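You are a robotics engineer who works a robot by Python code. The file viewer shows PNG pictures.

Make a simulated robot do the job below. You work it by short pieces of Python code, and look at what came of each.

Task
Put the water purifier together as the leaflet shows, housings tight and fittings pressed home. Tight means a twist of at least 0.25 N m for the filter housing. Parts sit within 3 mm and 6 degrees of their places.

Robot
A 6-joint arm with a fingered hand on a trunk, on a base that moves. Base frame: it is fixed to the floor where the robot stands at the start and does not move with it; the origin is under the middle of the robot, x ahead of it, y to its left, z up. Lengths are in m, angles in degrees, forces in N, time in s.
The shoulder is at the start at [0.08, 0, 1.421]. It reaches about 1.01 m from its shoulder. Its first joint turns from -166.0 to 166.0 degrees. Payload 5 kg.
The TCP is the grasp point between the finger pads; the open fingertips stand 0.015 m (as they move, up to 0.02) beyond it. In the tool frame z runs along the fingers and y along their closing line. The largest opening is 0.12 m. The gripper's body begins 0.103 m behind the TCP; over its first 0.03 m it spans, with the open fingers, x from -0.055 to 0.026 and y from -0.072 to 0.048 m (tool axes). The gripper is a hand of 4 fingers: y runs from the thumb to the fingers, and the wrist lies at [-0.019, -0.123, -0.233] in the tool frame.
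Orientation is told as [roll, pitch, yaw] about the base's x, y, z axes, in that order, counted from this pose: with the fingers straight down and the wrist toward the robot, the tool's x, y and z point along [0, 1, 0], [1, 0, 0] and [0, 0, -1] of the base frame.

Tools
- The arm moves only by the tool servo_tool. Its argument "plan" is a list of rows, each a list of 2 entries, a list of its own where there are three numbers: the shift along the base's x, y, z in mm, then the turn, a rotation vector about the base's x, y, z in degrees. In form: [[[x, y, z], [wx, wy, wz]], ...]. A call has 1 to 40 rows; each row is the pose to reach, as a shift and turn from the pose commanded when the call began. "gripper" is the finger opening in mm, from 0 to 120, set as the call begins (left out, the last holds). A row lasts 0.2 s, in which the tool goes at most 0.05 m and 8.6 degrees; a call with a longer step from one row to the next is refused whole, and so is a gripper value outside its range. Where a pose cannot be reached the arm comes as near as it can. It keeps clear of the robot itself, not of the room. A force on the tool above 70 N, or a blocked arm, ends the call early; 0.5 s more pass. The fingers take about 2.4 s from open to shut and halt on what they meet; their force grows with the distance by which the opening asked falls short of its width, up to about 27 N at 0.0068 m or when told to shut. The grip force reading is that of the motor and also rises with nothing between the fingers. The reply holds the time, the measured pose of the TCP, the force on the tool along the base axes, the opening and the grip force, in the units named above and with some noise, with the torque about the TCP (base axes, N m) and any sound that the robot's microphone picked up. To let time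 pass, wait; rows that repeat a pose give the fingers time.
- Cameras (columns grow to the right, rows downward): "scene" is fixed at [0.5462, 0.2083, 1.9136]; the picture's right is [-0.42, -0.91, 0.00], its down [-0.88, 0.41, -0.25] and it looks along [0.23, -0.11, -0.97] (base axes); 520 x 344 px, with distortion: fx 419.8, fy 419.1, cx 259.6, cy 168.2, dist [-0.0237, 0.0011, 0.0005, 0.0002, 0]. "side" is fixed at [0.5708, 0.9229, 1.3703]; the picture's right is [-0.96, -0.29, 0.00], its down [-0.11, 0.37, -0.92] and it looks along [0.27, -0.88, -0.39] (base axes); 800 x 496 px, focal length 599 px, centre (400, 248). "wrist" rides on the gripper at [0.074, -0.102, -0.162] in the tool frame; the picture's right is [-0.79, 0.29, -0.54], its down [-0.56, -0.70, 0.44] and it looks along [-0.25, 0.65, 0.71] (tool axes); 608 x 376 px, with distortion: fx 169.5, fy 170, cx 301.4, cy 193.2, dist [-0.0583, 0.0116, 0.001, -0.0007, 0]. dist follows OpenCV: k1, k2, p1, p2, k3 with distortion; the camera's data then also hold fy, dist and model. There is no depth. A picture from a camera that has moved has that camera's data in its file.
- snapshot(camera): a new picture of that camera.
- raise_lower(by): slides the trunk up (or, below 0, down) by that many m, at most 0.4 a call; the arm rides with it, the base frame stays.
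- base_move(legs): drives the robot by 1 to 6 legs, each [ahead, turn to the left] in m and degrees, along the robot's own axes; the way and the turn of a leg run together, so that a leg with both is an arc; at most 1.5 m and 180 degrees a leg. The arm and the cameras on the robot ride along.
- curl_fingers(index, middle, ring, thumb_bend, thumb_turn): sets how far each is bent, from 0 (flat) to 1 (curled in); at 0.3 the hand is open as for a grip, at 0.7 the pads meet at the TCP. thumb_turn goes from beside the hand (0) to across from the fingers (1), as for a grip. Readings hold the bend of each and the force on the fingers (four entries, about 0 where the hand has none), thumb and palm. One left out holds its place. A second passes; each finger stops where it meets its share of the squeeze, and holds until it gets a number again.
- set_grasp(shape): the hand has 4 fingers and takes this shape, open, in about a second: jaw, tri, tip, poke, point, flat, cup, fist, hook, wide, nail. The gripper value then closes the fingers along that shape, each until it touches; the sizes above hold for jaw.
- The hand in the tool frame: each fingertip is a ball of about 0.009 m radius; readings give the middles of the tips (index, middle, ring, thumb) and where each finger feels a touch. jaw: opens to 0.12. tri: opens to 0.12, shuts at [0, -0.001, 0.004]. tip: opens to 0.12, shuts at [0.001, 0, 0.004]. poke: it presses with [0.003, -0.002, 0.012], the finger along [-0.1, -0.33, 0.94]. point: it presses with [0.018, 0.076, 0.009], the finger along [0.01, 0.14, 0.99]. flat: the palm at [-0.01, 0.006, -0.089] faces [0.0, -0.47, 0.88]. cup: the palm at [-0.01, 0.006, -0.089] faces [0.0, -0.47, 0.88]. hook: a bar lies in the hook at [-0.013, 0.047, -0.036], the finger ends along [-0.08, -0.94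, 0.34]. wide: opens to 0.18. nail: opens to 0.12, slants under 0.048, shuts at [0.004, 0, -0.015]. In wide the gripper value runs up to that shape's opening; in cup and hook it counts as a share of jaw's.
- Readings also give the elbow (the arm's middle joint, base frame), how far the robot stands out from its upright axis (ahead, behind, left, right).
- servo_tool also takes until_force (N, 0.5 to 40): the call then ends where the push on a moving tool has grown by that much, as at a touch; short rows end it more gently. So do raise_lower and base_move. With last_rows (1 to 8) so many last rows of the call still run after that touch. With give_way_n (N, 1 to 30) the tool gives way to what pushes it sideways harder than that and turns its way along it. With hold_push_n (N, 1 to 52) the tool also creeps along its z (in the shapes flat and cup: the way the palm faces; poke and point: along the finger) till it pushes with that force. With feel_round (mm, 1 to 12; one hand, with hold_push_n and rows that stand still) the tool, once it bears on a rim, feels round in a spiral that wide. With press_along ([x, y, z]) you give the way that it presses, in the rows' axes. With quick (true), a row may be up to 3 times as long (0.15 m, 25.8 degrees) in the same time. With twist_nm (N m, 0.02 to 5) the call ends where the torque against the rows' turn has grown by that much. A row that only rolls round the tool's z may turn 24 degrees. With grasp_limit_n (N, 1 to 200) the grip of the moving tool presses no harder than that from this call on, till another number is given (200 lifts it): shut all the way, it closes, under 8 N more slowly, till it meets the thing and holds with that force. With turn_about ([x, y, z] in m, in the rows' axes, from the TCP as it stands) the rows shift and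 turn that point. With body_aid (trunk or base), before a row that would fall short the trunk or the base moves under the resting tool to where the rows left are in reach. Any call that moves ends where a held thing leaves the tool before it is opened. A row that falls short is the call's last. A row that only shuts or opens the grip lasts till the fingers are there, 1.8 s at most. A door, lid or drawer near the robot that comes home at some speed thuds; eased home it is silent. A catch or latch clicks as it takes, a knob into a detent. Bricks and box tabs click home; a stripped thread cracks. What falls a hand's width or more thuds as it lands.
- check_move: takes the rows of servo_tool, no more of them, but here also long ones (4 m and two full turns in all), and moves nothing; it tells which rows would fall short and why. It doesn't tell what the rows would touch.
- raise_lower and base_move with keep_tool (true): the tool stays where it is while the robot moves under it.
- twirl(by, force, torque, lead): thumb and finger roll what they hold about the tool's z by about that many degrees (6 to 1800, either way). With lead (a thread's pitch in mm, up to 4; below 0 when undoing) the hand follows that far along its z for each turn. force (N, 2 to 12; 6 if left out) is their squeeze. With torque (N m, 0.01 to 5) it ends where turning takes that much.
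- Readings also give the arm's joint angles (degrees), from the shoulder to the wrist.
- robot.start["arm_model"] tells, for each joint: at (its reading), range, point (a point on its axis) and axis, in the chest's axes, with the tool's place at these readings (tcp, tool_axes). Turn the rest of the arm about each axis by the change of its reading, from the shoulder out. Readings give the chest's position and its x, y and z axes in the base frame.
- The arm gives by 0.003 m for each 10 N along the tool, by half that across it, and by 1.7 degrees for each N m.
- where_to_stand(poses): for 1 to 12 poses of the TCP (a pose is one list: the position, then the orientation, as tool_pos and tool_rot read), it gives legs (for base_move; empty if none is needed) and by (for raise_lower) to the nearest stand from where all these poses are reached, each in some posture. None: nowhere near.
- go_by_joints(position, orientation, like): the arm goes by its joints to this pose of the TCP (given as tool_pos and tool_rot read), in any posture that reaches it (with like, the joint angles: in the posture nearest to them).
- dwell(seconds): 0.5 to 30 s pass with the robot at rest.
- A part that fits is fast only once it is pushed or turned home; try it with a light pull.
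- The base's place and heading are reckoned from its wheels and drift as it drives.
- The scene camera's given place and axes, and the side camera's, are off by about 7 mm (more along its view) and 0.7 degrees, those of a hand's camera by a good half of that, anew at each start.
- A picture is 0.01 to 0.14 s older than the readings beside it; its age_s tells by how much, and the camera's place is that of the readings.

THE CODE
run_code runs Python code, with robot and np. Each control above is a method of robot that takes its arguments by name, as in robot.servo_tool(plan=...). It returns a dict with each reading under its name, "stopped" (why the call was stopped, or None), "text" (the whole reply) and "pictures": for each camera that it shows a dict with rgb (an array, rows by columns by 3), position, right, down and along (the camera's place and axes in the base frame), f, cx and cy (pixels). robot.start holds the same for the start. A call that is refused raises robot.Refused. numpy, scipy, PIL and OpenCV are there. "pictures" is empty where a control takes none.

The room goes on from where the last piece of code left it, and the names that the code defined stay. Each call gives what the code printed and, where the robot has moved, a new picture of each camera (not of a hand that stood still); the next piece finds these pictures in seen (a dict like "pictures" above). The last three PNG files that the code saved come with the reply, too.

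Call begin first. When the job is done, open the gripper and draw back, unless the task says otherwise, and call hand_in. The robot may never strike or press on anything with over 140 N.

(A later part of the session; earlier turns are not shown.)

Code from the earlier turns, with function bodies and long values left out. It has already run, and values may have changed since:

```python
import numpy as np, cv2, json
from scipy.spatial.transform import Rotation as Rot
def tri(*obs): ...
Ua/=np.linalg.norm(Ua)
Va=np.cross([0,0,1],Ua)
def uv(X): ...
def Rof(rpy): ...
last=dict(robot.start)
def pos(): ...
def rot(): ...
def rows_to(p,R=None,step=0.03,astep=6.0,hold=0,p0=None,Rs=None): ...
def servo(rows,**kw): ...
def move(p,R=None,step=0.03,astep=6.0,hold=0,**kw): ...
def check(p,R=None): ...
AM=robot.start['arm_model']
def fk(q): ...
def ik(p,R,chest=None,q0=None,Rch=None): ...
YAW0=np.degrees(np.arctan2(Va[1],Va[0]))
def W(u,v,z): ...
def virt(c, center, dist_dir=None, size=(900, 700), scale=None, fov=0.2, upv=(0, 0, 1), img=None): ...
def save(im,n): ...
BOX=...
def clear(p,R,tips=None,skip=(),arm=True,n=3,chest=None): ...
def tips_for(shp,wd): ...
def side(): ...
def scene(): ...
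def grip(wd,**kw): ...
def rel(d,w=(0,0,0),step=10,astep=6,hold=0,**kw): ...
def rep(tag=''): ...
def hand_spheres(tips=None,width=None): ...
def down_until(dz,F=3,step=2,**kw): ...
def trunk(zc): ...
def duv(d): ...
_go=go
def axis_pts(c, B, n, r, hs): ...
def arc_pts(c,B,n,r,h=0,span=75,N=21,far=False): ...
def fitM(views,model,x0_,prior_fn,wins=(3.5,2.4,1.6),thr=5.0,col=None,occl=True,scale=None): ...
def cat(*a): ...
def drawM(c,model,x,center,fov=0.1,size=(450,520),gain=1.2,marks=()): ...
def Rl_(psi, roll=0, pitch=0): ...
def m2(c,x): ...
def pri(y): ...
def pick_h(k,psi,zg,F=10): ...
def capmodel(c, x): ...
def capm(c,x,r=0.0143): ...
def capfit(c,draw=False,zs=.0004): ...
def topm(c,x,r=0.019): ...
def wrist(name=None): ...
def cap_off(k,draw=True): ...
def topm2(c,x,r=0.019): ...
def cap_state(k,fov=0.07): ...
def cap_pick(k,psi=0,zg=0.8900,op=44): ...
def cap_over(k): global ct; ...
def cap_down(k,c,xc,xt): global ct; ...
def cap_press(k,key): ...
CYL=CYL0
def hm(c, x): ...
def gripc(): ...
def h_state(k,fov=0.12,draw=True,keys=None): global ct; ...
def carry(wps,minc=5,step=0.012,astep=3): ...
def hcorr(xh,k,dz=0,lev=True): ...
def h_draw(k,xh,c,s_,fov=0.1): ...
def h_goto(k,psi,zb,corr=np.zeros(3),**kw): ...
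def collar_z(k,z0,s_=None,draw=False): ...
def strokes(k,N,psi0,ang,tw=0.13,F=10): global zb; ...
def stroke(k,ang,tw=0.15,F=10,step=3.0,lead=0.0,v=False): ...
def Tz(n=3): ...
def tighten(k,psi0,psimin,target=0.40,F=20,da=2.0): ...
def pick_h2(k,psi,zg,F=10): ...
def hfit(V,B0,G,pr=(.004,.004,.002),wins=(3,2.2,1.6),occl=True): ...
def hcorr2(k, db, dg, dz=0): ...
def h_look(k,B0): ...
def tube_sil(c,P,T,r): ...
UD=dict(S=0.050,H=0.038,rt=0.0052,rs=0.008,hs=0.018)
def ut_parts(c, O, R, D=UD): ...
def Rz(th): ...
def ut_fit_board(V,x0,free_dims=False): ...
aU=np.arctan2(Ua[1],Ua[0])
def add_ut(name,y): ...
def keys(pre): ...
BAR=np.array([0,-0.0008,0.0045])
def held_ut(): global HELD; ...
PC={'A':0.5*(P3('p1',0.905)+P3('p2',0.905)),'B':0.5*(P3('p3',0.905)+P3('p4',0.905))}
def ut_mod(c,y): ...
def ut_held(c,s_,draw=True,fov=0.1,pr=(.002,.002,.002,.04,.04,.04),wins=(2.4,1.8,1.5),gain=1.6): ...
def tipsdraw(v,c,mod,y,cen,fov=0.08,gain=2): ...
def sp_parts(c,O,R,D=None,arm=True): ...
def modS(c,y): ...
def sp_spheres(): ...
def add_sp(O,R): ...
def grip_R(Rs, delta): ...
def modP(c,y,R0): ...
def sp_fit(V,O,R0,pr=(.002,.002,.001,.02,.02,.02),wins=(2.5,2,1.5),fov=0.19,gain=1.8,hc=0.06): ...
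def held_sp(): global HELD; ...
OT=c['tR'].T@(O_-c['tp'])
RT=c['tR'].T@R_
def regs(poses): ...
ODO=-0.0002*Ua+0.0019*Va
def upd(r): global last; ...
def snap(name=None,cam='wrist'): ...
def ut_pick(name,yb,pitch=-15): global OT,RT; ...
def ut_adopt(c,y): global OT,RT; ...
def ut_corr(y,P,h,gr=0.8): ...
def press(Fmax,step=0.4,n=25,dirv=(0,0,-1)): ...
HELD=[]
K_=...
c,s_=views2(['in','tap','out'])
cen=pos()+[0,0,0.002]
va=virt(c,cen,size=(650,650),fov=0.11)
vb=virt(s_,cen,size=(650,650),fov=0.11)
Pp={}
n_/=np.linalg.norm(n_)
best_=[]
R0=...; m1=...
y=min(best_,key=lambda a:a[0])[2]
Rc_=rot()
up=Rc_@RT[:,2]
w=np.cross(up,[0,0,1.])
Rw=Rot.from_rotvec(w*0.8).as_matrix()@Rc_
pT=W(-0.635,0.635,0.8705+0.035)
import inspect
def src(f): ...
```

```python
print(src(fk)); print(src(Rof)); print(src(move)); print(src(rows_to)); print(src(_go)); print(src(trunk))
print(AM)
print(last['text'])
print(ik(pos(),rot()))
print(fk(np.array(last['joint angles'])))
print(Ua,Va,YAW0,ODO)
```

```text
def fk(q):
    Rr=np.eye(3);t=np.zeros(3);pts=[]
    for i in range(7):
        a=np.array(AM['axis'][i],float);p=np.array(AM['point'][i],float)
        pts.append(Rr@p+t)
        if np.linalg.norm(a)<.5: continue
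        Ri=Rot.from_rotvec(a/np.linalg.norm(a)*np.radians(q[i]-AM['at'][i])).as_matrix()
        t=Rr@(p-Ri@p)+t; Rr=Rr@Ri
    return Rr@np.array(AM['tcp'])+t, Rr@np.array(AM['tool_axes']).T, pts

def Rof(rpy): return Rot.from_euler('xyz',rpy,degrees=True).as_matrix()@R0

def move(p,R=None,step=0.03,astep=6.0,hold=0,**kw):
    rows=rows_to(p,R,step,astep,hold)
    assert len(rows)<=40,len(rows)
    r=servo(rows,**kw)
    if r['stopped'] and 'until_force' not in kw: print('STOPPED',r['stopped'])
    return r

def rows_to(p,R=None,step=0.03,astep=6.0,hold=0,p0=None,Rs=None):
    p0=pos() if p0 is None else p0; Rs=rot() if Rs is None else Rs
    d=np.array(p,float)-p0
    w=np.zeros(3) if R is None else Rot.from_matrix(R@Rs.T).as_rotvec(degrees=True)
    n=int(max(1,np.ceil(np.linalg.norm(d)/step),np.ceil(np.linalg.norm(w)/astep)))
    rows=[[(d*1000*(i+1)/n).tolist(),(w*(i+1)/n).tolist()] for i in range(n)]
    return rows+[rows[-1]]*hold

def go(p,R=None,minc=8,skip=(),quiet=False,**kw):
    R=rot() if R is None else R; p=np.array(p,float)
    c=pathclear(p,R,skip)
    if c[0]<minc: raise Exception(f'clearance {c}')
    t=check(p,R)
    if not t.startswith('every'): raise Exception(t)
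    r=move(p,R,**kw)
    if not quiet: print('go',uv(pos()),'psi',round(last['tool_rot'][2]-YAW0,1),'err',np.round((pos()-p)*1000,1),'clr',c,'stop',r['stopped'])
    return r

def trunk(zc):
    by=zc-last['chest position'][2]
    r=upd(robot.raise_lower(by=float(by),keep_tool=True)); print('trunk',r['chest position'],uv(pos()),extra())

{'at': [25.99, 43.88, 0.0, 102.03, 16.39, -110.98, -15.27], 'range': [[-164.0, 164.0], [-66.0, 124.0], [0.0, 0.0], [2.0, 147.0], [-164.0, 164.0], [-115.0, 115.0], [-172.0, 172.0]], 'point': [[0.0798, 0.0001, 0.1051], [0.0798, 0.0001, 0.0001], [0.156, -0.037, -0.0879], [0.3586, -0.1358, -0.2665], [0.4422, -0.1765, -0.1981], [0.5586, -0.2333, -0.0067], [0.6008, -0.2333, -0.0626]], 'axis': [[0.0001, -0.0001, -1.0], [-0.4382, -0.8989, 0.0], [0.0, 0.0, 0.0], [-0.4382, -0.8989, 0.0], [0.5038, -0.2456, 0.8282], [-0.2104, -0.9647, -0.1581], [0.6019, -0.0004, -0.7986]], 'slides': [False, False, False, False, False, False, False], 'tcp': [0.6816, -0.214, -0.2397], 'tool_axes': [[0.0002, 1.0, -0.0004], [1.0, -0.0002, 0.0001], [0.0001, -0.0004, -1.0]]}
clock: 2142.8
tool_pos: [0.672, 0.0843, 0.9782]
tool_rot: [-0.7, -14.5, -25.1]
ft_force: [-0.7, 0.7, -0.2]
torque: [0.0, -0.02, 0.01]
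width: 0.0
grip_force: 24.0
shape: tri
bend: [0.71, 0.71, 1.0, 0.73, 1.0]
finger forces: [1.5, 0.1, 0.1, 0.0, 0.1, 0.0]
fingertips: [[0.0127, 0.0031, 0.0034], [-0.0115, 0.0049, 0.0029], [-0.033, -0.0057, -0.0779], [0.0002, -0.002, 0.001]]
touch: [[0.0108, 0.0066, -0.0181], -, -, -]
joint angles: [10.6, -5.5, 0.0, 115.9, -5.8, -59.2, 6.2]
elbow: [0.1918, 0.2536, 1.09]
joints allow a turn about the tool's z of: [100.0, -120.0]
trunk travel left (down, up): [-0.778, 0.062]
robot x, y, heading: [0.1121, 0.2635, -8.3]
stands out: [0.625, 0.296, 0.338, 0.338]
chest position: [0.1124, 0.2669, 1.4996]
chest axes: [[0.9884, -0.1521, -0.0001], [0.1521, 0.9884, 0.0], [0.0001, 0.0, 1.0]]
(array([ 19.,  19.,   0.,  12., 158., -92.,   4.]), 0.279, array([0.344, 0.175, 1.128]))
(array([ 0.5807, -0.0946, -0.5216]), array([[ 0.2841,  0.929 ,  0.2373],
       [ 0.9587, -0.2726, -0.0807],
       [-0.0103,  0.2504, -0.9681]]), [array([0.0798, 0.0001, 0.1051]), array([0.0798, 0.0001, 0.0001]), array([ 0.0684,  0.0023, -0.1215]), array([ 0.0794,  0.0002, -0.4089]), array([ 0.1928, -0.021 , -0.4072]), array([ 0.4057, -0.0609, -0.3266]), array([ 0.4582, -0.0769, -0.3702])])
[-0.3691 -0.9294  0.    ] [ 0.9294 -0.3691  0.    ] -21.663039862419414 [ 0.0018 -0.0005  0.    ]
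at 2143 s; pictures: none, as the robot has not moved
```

```python
print(R0)
R0_bad=R0.copy()
_RB=np.array([[0,1,0],[1,0,0],[0,0,-1.]])
def Rof(rpy): return Rot.from_euler('xyz',rpy,degrees=True).as_matrix()@_RB
R0=_RB.copy()
print(ik(pos(),rot()))
print(OT*1000); print(RT)
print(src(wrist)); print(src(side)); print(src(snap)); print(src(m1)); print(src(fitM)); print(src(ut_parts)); print(UD); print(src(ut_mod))
```

```text
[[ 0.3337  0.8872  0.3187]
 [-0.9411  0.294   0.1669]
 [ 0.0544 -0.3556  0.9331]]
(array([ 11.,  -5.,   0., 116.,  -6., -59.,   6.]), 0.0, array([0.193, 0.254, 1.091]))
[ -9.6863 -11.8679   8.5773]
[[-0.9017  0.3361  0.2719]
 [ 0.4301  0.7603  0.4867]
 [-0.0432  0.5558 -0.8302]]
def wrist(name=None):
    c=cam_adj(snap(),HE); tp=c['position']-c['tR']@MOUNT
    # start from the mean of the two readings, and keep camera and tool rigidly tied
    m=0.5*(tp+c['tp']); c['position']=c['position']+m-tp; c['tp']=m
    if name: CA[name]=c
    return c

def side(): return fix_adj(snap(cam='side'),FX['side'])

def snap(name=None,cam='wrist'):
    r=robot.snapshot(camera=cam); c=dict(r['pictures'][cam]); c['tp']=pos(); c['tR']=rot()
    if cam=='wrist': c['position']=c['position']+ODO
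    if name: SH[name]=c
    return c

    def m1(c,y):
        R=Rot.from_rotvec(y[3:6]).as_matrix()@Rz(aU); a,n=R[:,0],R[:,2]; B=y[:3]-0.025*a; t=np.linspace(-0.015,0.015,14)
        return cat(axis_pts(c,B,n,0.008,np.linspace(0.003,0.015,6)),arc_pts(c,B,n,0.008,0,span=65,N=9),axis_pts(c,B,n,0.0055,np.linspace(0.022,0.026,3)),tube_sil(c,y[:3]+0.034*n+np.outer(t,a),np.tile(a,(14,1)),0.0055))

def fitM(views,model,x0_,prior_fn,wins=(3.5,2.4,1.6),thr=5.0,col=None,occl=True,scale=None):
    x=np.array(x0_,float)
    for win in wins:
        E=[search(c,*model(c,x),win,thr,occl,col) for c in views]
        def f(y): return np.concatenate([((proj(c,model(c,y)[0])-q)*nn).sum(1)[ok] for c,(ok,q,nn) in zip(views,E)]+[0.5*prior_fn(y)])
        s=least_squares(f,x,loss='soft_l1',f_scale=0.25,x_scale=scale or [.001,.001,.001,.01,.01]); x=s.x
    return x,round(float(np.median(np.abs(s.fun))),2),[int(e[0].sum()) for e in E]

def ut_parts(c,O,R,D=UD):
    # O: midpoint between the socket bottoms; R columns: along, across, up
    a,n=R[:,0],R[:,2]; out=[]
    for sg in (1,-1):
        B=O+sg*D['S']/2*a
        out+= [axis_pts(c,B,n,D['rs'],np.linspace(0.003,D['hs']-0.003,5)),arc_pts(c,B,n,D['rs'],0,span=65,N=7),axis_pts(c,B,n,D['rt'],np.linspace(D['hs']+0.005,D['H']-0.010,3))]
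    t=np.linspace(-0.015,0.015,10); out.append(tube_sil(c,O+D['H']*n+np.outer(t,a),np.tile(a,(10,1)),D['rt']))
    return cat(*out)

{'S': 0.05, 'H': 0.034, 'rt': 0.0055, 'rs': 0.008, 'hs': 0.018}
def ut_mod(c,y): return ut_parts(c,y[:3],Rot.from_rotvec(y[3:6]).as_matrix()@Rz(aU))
at 2143 s; pictures: none, as the robot has not moved
```

```python
def ut_loose(c,s_,draw=True):
    O=c['tp']+c['tR']@OT; R=c['tR']@RT; y0=np.r_[O,Rot.from_matrix(R@Rz(aU).T).as_rotvec()]
    y,e,n=fitM([c,s_],ut_mod,y0,lambda y:(y-y0)/np.array([.003,.003,.003,.08,.08,.08]),wins=(3,2,1.5),scale=[.001]*3+[.03]*3)
    Rt=Rot.from_rotvec(y[3:6]).as_matrix()@Rz(aU)
    print('tube',duv(y[:3]),'up',uv(Rt[:,2]),'along',uv(Rt[:,0]),'moved',duv(y[:3]-O),e,n)
    if draw: save(np.hstack([drawM(v,ut_mod,y,y[:3]+0.02*Rt[:,2],fov=0.13,size=(650,550),gain=1.6) for v in (c,s_)]),'a.png')
    return y
c=wrist(); s_=side(); s_['tp'],s_['tR']=c['tp'],c['tR']
print(uv((c['tR']@RT).T))
yl=ut_loose(c,s_)
sc=scene(); save(sc['rgb'],'b.png'); save(s_['rgb'],'c.png')
```

```text
[[ 0.924  0.348  0.16 ]
 [-0.276  0.894 -0.352]
 [-0.266  0.281  0.922]]
tube [-318.6  585.7  969. ] up [-0.293  0.254  0.922] along [0.909 0.374 0.186] moved [-1.3  1.2  2.4] 0.29 [33, 34]
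at 2143 s; pictures: a.png, b.png, c.png
```

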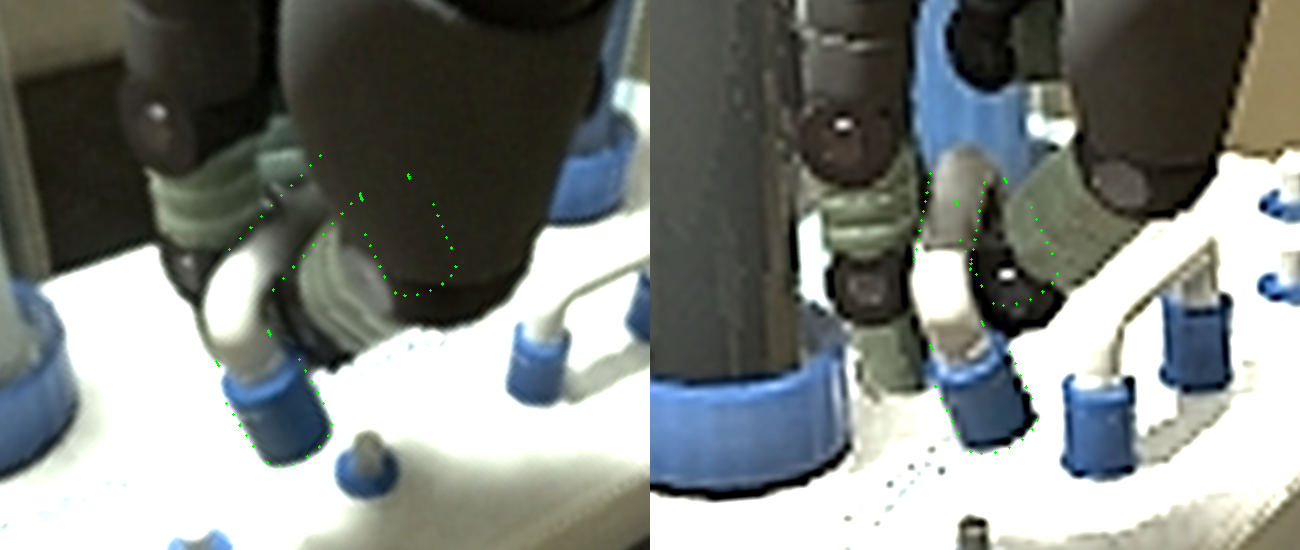

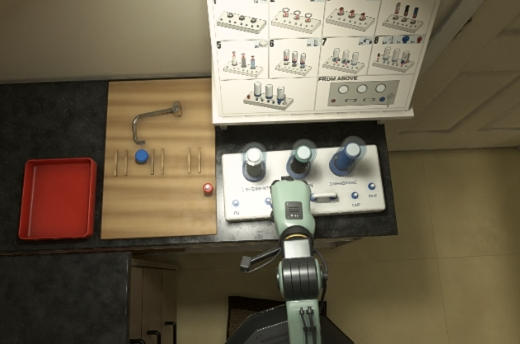

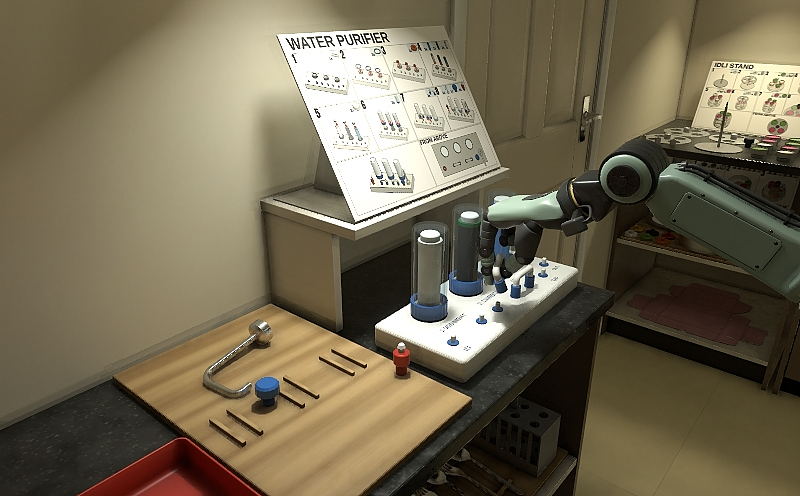

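```python
ut_adopt(c,yl)
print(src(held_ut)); print(HELD if len(str(HELD))<300 else 'HELD set', list(CYL.keys()), list(BOX.keys()))
Rn=rot()
carry([(W(-0.36,0.585,1.0),Rn),(W(-0.55,0.585,1.0),Rn),(W(-0.635,0.625,0.96),Rn)],step=0.008)
c=wrist(); s_=side(); s_['tp'],s_['tR']=c['tp'],c['tR']
yl=ut_loose(c,s_)
```

```text
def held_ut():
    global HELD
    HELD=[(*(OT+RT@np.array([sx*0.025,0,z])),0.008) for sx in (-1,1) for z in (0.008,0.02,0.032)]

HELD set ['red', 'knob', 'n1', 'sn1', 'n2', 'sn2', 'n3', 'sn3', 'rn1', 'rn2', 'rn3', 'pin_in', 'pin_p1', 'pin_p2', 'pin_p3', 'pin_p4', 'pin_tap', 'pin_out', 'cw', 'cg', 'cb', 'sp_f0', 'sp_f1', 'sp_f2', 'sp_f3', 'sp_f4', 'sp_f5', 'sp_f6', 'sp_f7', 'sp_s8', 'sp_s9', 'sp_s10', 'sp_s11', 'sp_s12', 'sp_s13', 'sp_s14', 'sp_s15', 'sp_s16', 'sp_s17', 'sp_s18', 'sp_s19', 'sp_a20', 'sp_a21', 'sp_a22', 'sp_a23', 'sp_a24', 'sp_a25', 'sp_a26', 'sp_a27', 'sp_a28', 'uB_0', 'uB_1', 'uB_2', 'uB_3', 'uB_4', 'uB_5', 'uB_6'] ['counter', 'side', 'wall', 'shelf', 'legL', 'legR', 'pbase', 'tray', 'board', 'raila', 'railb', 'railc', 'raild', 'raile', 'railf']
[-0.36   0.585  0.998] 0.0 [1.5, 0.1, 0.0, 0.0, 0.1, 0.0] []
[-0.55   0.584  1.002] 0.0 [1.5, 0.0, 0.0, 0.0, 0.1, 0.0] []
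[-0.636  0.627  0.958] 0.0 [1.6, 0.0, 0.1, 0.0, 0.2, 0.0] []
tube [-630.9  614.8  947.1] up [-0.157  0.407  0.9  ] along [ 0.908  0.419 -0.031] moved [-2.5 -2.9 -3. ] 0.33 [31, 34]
at 2153 s; pictures: scene, wrist, side, a.png
```

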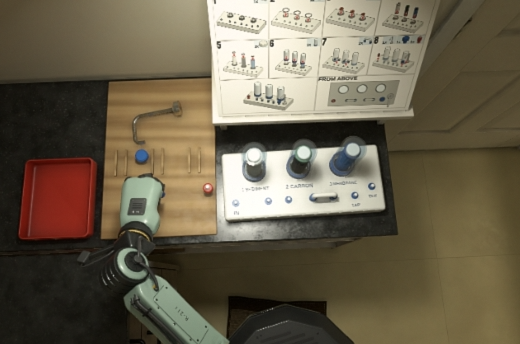

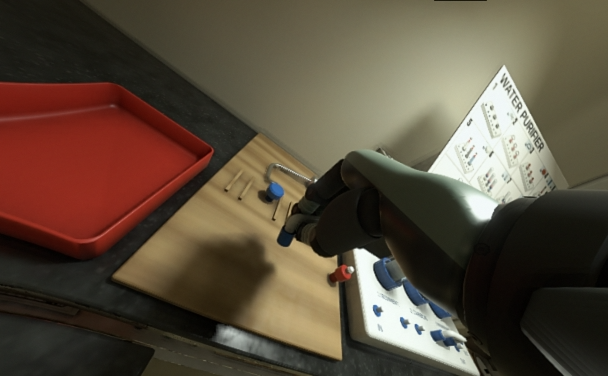

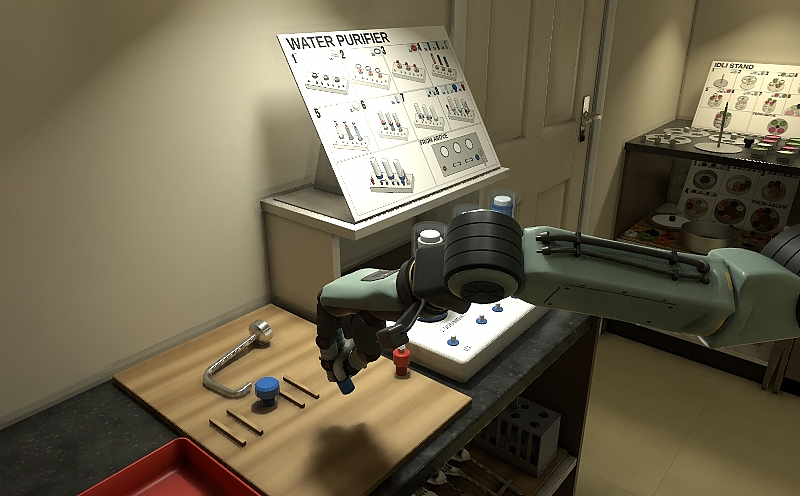

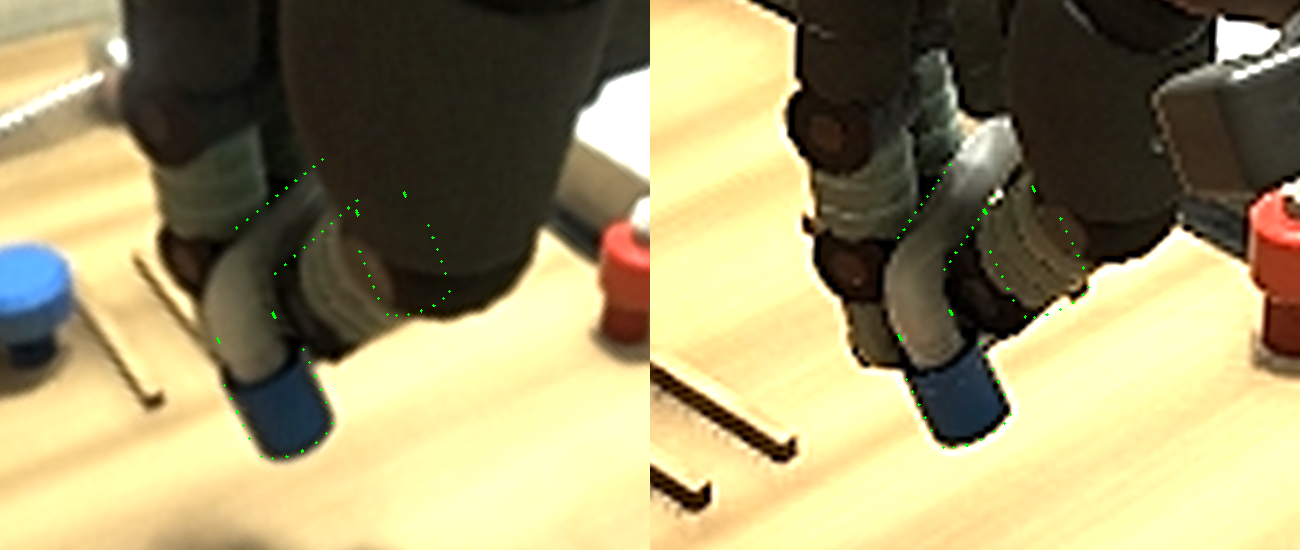

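```python
ut_adopt(c,yl); held_ut()
Rt=c['tR']@RT; up=Rt[:,2]; ax=np.cross(up,[0,0,1]); ang=np.arcsin(np.linalg.norm(ax)); ax/=np.linalg.norm(ax)
print(np.degrees(ang),uv(ax))
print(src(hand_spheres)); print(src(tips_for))
for fr in (0.5,0.7,0.85,1.0):
    R=Rot.from_rotvec(ax*ang*fr).as_matrix()@rot()
    Rt2=R@RT
    zs=[(R@(OT+RT@np.array([sx*0.025,0,0])))[2]-0.008*np.sin(ang*(1-fr)) for sx in (-1,1)]
    p=W(-0.635,0.635,0.871-min(zs))
    tips=np.array(last['fingertips'])
    print(fr,np.round(zs,4),'balls z',np.round((tips@R.T)[:,2]+p[2]-0.871,4),'nails',np.round(((tips+[0,0,0.012])@R.T)[:,2]+p[2]-0.871,4), Rot.from_matrix(R@_RB.T).as_euler('xyz',degrees=True).round(1))
    H_=HELD; HELD=[]; print('   ',clear(p,R),check(p,R).split('\n')[0]); HELD=H_
```

```text
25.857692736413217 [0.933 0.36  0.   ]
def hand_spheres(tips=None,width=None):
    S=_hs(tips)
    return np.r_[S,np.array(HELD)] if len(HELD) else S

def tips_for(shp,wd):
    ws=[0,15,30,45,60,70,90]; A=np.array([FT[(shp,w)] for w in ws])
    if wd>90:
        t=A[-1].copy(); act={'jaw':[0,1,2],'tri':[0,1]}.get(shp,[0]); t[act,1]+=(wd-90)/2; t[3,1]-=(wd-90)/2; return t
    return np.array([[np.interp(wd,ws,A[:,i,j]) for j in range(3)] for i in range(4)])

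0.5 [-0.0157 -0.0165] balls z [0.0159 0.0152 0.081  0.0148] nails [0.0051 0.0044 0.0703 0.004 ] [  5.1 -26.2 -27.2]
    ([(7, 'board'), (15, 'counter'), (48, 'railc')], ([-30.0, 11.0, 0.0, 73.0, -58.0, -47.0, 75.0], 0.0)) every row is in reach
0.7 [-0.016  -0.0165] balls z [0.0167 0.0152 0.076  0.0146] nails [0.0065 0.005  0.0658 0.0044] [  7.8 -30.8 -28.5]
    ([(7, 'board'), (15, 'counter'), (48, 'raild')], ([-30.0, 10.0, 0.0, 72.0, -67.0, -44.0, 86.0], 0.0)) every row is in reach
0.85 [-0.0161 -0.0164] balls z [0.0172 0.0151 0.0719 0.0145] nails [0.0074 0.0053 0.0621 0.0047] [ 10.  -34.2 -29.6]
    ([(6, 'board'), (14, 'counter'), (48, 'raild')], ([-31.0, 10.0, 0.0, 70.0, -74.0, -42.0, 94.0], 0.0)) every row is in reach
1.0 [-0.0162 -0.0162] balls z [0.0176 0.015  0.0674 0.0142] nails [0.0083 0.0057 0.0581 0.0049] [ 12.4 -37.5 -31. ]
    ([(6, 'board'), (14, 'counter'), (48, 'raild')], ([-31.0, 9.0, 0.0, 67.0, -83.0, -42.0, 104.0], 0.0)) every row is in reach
at 2153 s; pictures: scene, wrist, side
```

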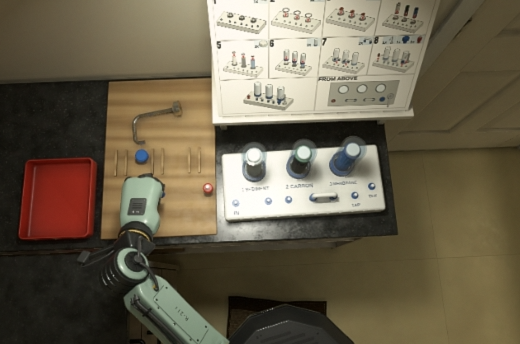

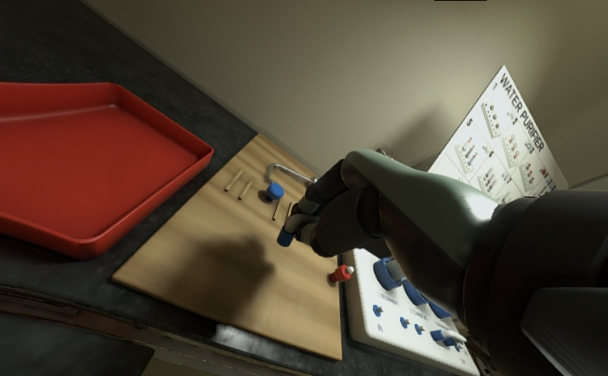

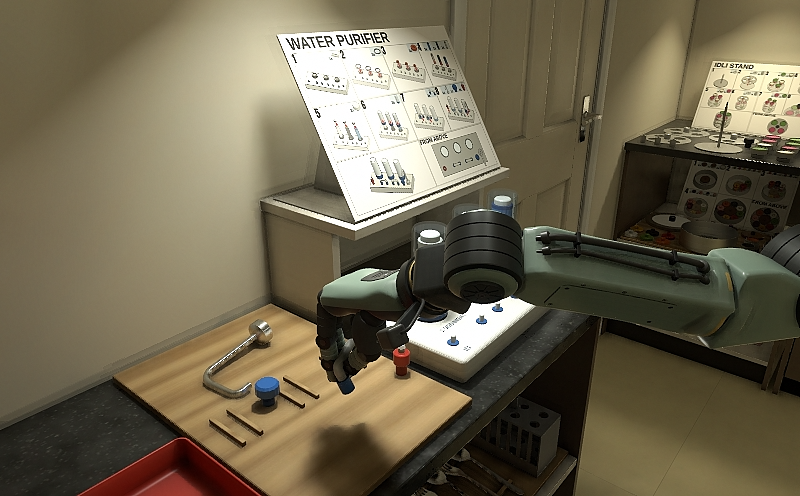

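```python
R=Rot.from_rotvec(ax*ang*0.6).as_matrix()@rot()
carry([(W(-0.635,0.63,0.935),R),(W(-0.635,0.63,0.900),R)],step=0.006,astep=2)
c=wrist(); s_=side(); s_['tp'],s_['tR']=c['tp'],c['tR']
yl=ut_loose(c,s_); ut_adopt(c,yl); print(OT*1000)
```

```text
[-0.634  0.629  0.935] 0.0 [1.4, 0.1, 0.0, 0.0, 0.2, 0.0] []
[-0.635  0.63   0.9  ] 0.0 [1.4, 0.0, 0.0, 0.0, 0.2, 0.0] []
tube [-630.   624.6  884.1] up [-0.048  0.113  0.992] along [ 0.9    0.437 -0.007] moved [ 1.1  3.4 -1.9] 0.34 [25, 31]
[ -7.1326 -11.7446  11.8272]
at 2156 s; pictures: scene, wrist, side, a.png
```

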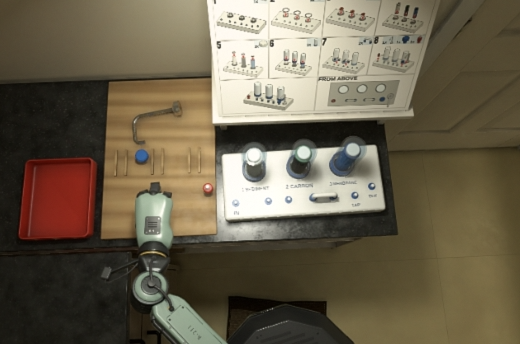

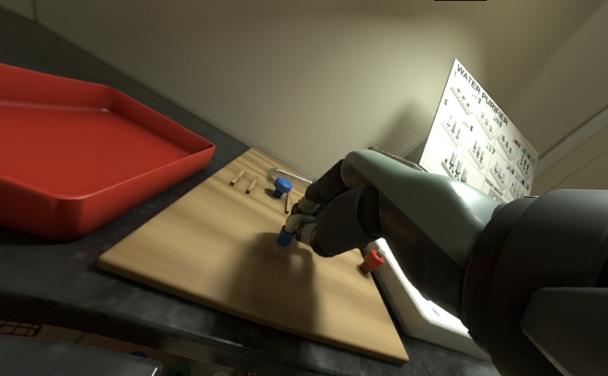

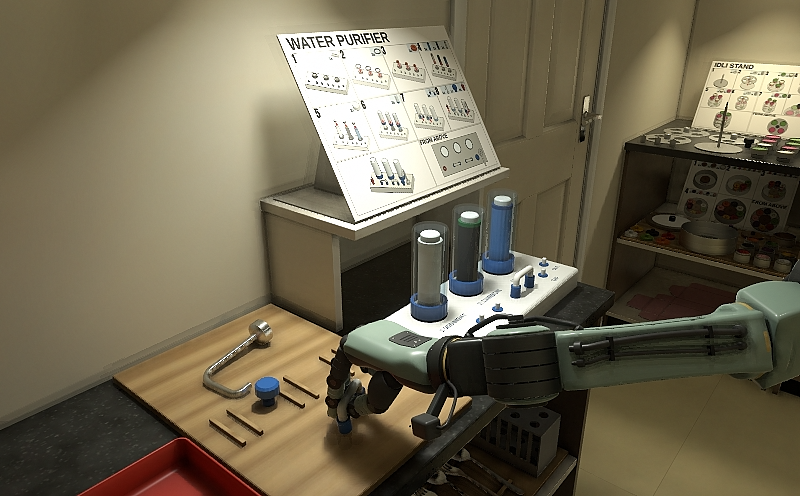

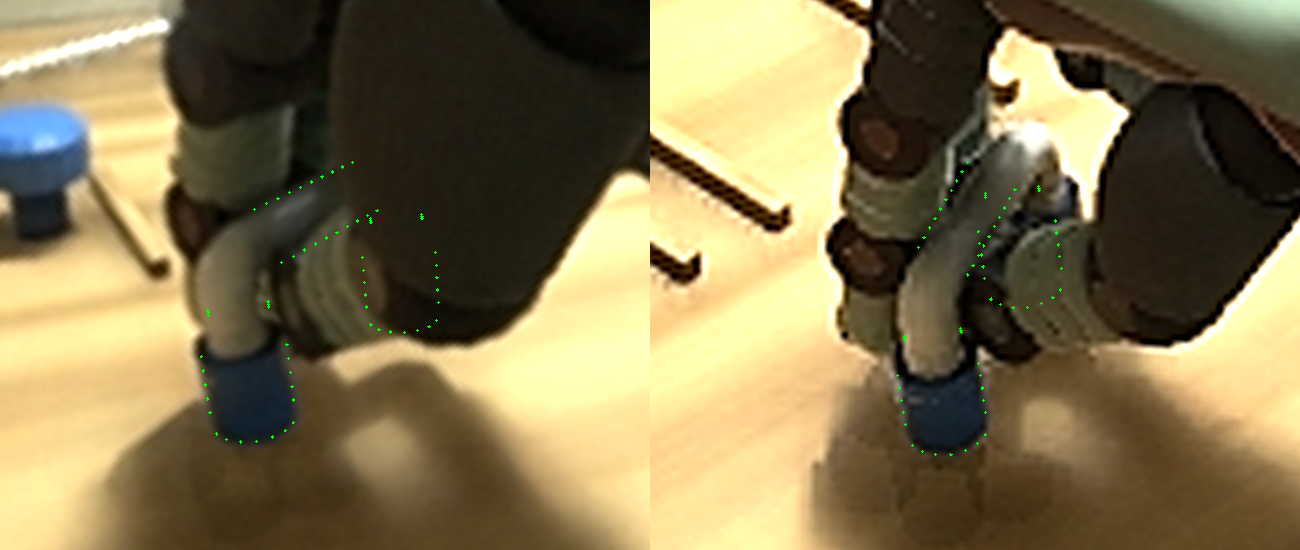

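```python
r=down_until(12.5,F=1.5,step=1); print(r['stopped'],uv(pos()),r['ft_force'])
Ut=Rot.from_rotvec(yl[3:6]).as_matrix()@Rz(aU)
for wd in (4,8):
    ta=(pos()+rot()@OT+[0,0,0.02]-pos()).tolist()
    wv=np.array([0,0,5.0])-ax*3.0
    r=rel([0,0,0.5],wv,astep=1.5,gripper=wd,turn_about=ta,hold=2); print(wd,r['stopped'],r['width'],r['finger forces'],r['ft_force'],r['fingertips'],r['tool_rot'],uv(pos()))
c=wrist(); s_=side(); s_['tp'],s_['tR']=c['tp'],c['tR']
y0=np.r_[yl[:2],0.871,yl[5]+aU]
yb,mod=ut_fit_board([c,s_],y0)
save(np.hstack([drawM(v,mod,yb,yb[:3]+[0,0,0.02],fov=0.13,size=(650,550),gain=1.6) for v in (c,s_)]),'a.png')
```

```text
None [-0.636  0.63   0.888] [0.2, 0.2, 0.0]
4 None 0.0032 [0.0, 0.1, 0.0, 0.1, 3.6, 0.0] [1.6, -0.1, 3.6] [[0.0115, 0.0111, 0.0056], [-0.0109, 0.011, 0.0055], [-0.034, -0.0083, -0.0672], [-0.0004, -0.009, 0.0029]] [5.6, -25.7, -22.6] [-0.636  0.629  0.891]
8 None 0.0074 [0.0, 0.0, 0.0, 0.1, 5.9, 0.1] [2.1, 0.8, 6.4] [[0.0124, 0.013, 0.005], [-0.0114, 0.013, 0.0054], [-0.034, -0.0083, -0.0672], [-0.0009, -0.0146, 0.0031]] [4.8, -23.2, -17.2] [-0.637  0.631  0.893]
[-630.6  623.5  869.3] dir from U 16.0 [] 0.31 [21, 43]
at 2162 s; pictures: scene, wrist, side, a.png
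```

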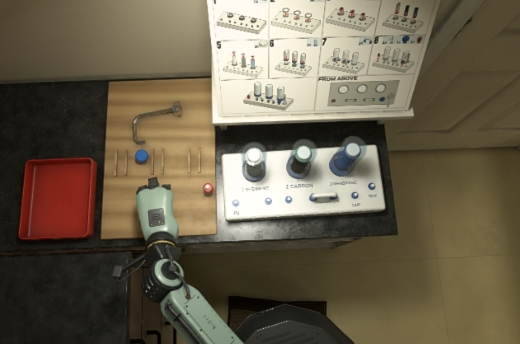

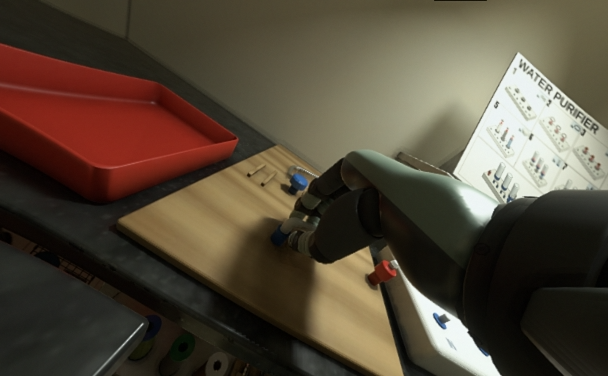

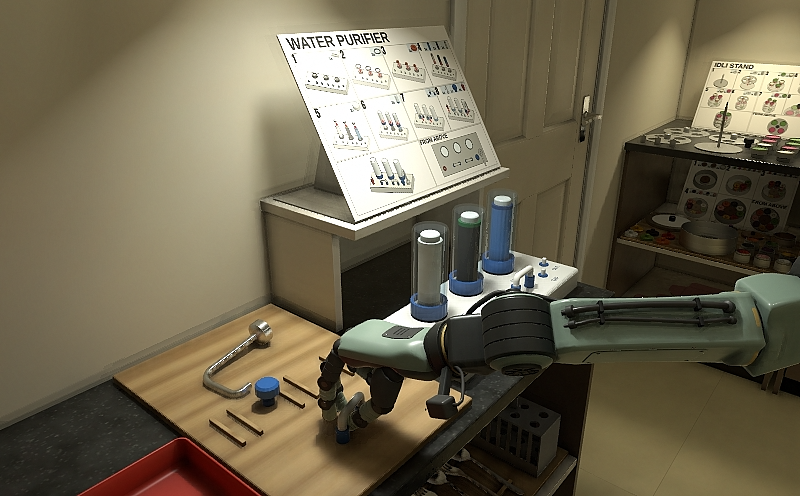

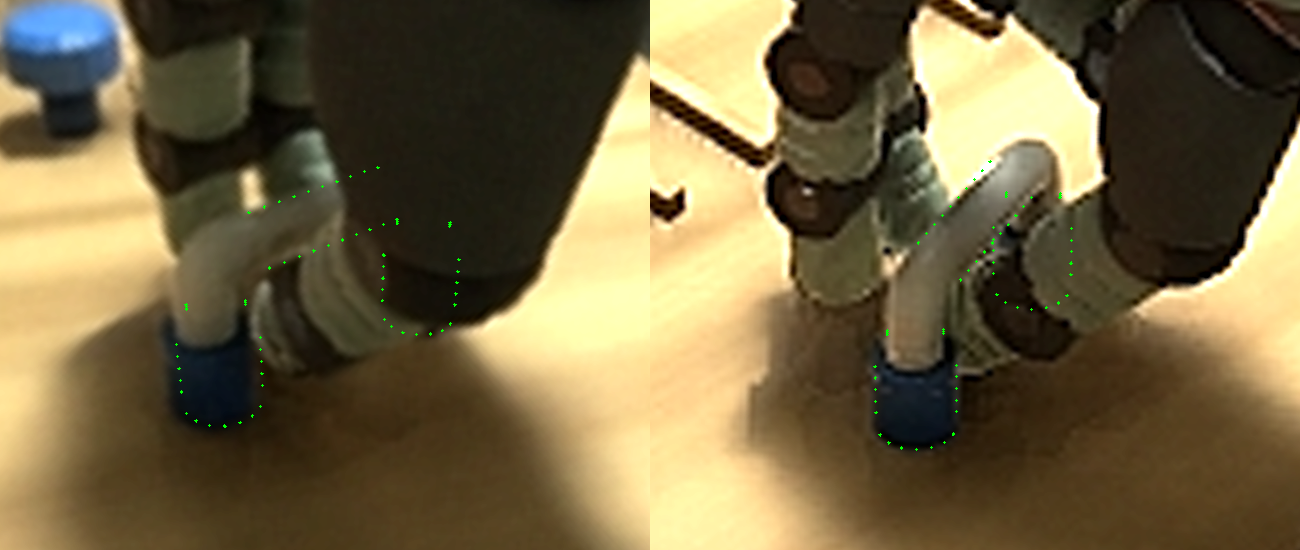

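```python
r=rel([0,0,3.5],step=1,hold=1); print(r['ft_force'],r['finger forces'])
for wd in (12,17,23,30):
    wv=np.array([0,0,2.5])-ax*2.0
    r=rel((-Va*1.2+Ua*1.2+np.array([0,0,0.8])),wv,astep=1.2,gripper=wd,hold=2); print(wd,r['stopped'],r['width'],r['finger forces'],r['ft_force'],r['tool_rot'],uv(pos()))
c=wrist(); s_=side(); s_['tp'],s_['tR']=c['tp'],c['tR']
yb,mod=ut_fit_board([c,s_],yb)
print(duv(yb[:3]+[0,0,0.034]-c['tp']-c['tR']@BAR))
save(np.hstack([drawM(v,mod,yb,yb[:3]+[0,0,0.02],fov=0.13,size=(650,550),gain=1.6) for v in (c,s_)]),'a.png')
```

```text
[0.0, -0.3, 3.8] [0.1, 0.1, 0.0, 0.1, 3.4, 0.0]
12 None 0.0116 [0.0, 0.0, 0.0, 0.0, 1.6, 0.1] [1.1, -0.2, 2.5] [3.6, -21.0, -14.2] [-0.634  0.627  0.894]
17 None 0.0171 [0.0, 0.0, 0.0, 0.0, 1.3, 0.0] [0.1, -0.2, 0.4] [3.2, -19.2, -11.5] [-0.632  0.626  0.894]
23 None 0.0241 [0.0, 0.0, 0.1, 0.0, 0.0, 0.1] [-0.2, -0.5, 0.8] [2.9, -17.2, -9.2] [-0.633  0.624  0.895]
30 None 0.0289 [0.0, 0.0, 0.1, 0.0, 0.0, 0.1] [0.6, -0.7, -0.4] [2.8, -15.3, -6.7] [-0.631  0.624  0.896]
[-633.6  620.6  871.3] dir from U 15.6 [] 0.3 [41, 56]
[-1.2 -3.2 14.6]
at 2168 s; pictures: scene, wrist, side, a.png
```

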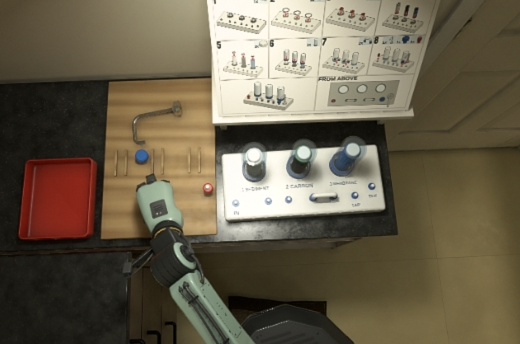

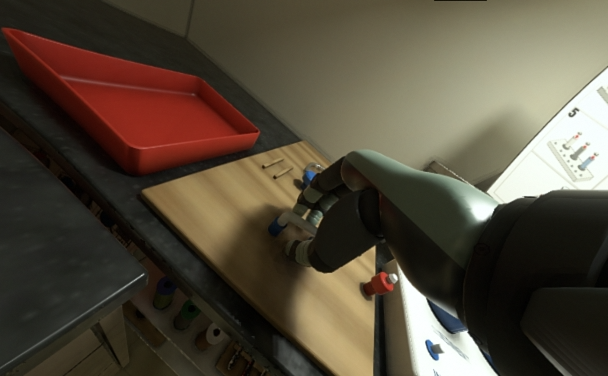

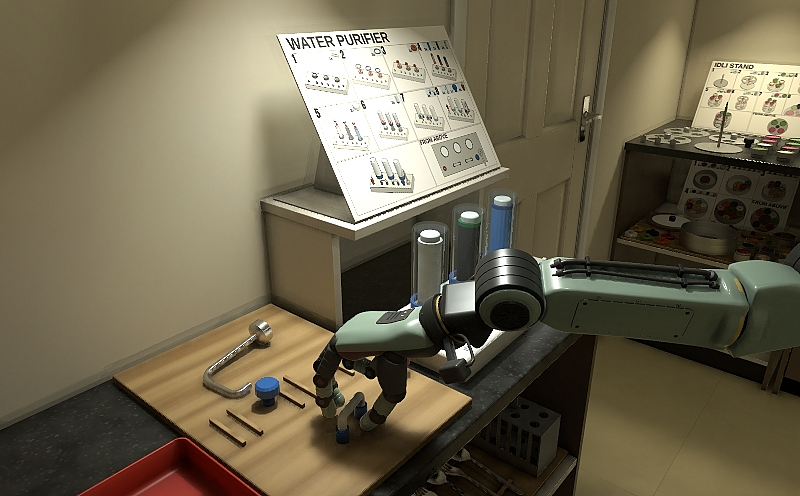

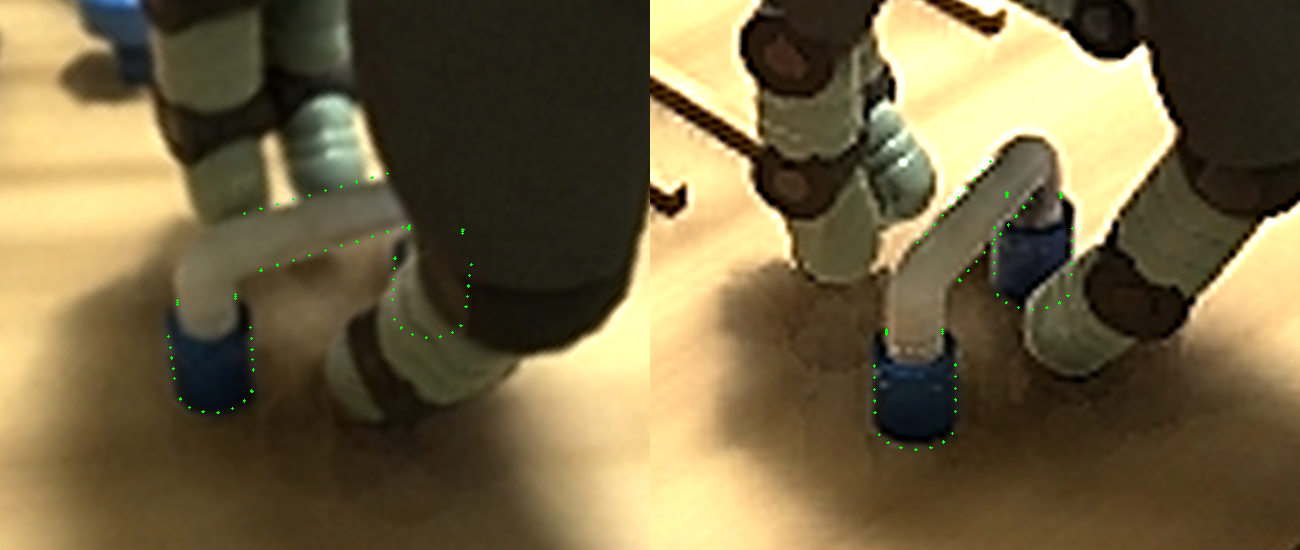

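```python
HELD=[]
psi=np.degrees(yb[3]-aU); R=Rl_(psi,0,-15)
BAR2=BAR+np.array([0,0,0.001])
r=move(yb[:3]+[0,0,0.034]-R@BAR2,R,step=0.003,astep=1,hold=2,gripper=24); print(r['stopped'],r['tool_rot'])
c=wrist(); s_=side(); s_['tp'],s_['tR']=c['tp'],c['tR']
yb,mod=ut_fit_board([c,s_],yb); d=yb[:3]+[0,0,0.034]-c['tp']-c['tR']@BAR2; print(duv(d))
save(np.hstack([drawM(v,mod,yb,yb[:3]+[0,0,0.02],fov=0.1,size=(650,550),gain=1.6) for v in (c,s_)]),'a.png')
```

```text
None [0.0, -14.8, -5.9]
[-632.6  621.1  871.2] dir from U 14.8 [] 0.11 [37, 53]
[0.  1.3 0.3]
at 2170 s; pictures: scene, wrist, side, a.png
```

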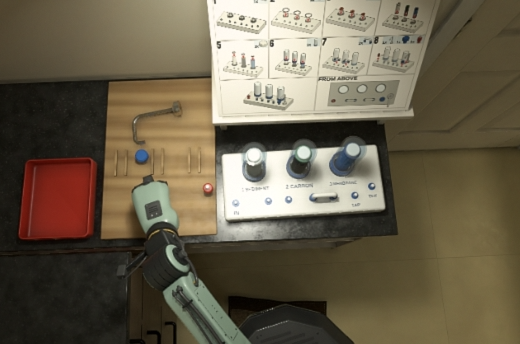

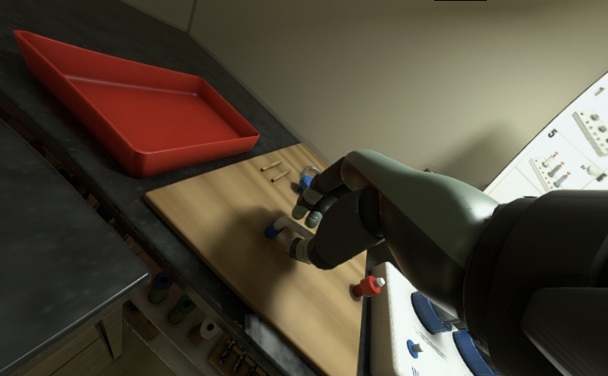

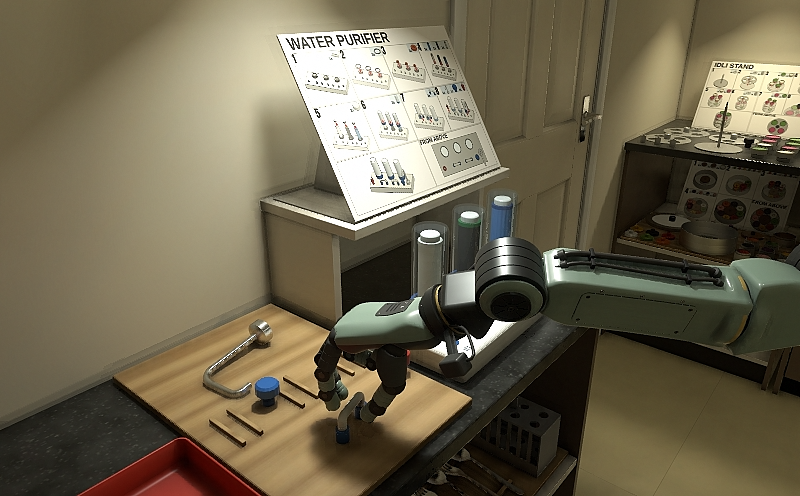

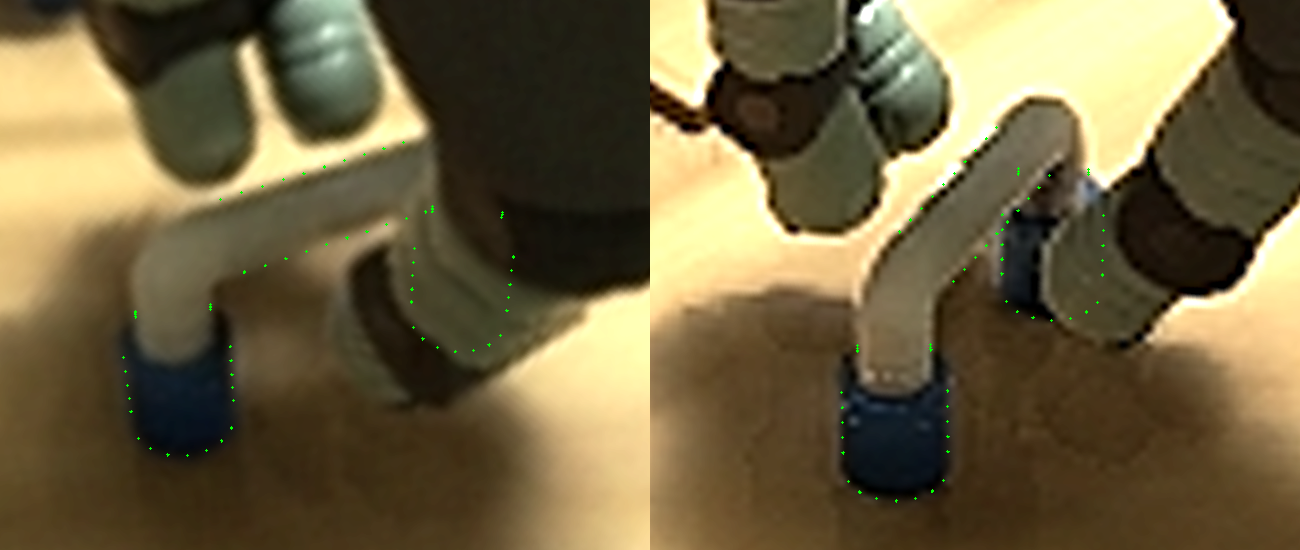

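```python
grip(0,grasp_limit_n=5); grip(0,grasp_limit_n=12); rep()
print([l for l in last['text'].split('\n') if l.startswith(('touch','fingertips','finger forces','width'))])
c=wrist(); s_=side(); s_['tp'],s_['tR']=c['tp'],c['tR']; yb,mod=ut_fit_board([c,s_],yb)
OT=c['tR'].T@(yb[:3]-c['tp']); RT=c['tR'].T@Rz(yb[3]); print(OT*1000)
save(np.hstack([drawM(v,mod,yb,yb[:3]+[0,0,0.025],fov=0.1,size=(650,550),gain=1.6) for v in (c,s_)]),'a.png')
print(PC, K_)
```

```text
uvz [-0.632, 0.619, 0.91] psi 15.8 rp [-0.1, -14.8] F [0.04, 0.35, 0.07] T [0.01, -0.02, 0.02] w 0.0038 g 12.5 ff [6.7, 5.7, 0.0, 0.0, 12.6, 0.0] ['touch: [[0.0118, 0.004, 0.0044], [-0.0117, 0.0055, 0.0052], -, [0.0003, -0.0063, 0.0043]]']
['width: 0.0038', 'finger forces: [6.7, 5.7, 0.0, 0.0, 12.6, 0.0]', 'fingertips: [[0.0124, 0.0117, 0.0044], [-0.0122, 0.0125, 0.0052], [-0.0323, -0.0061, -0.0768], [0.0, -0.0129, 0.0027]]', 'touch: [[0.0118, 0.004, 0.0044], [-0.0117, 0.0055, 0.0052], -, [0.0003, -0.0063, 0.0043]]']
[-632.2  620.4  871.2] dir from U 17.4 [] 0.27 [32, 30]
[-0.1971 -8.9286 38.3792]
{'A': array([0.6812, 0.0815, 0.905 ]), 'B': array([ 0.6409, -0.0206,  0.905 ])} p1
at 2172 s; pictures: scene, wrist, side, a.png
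```

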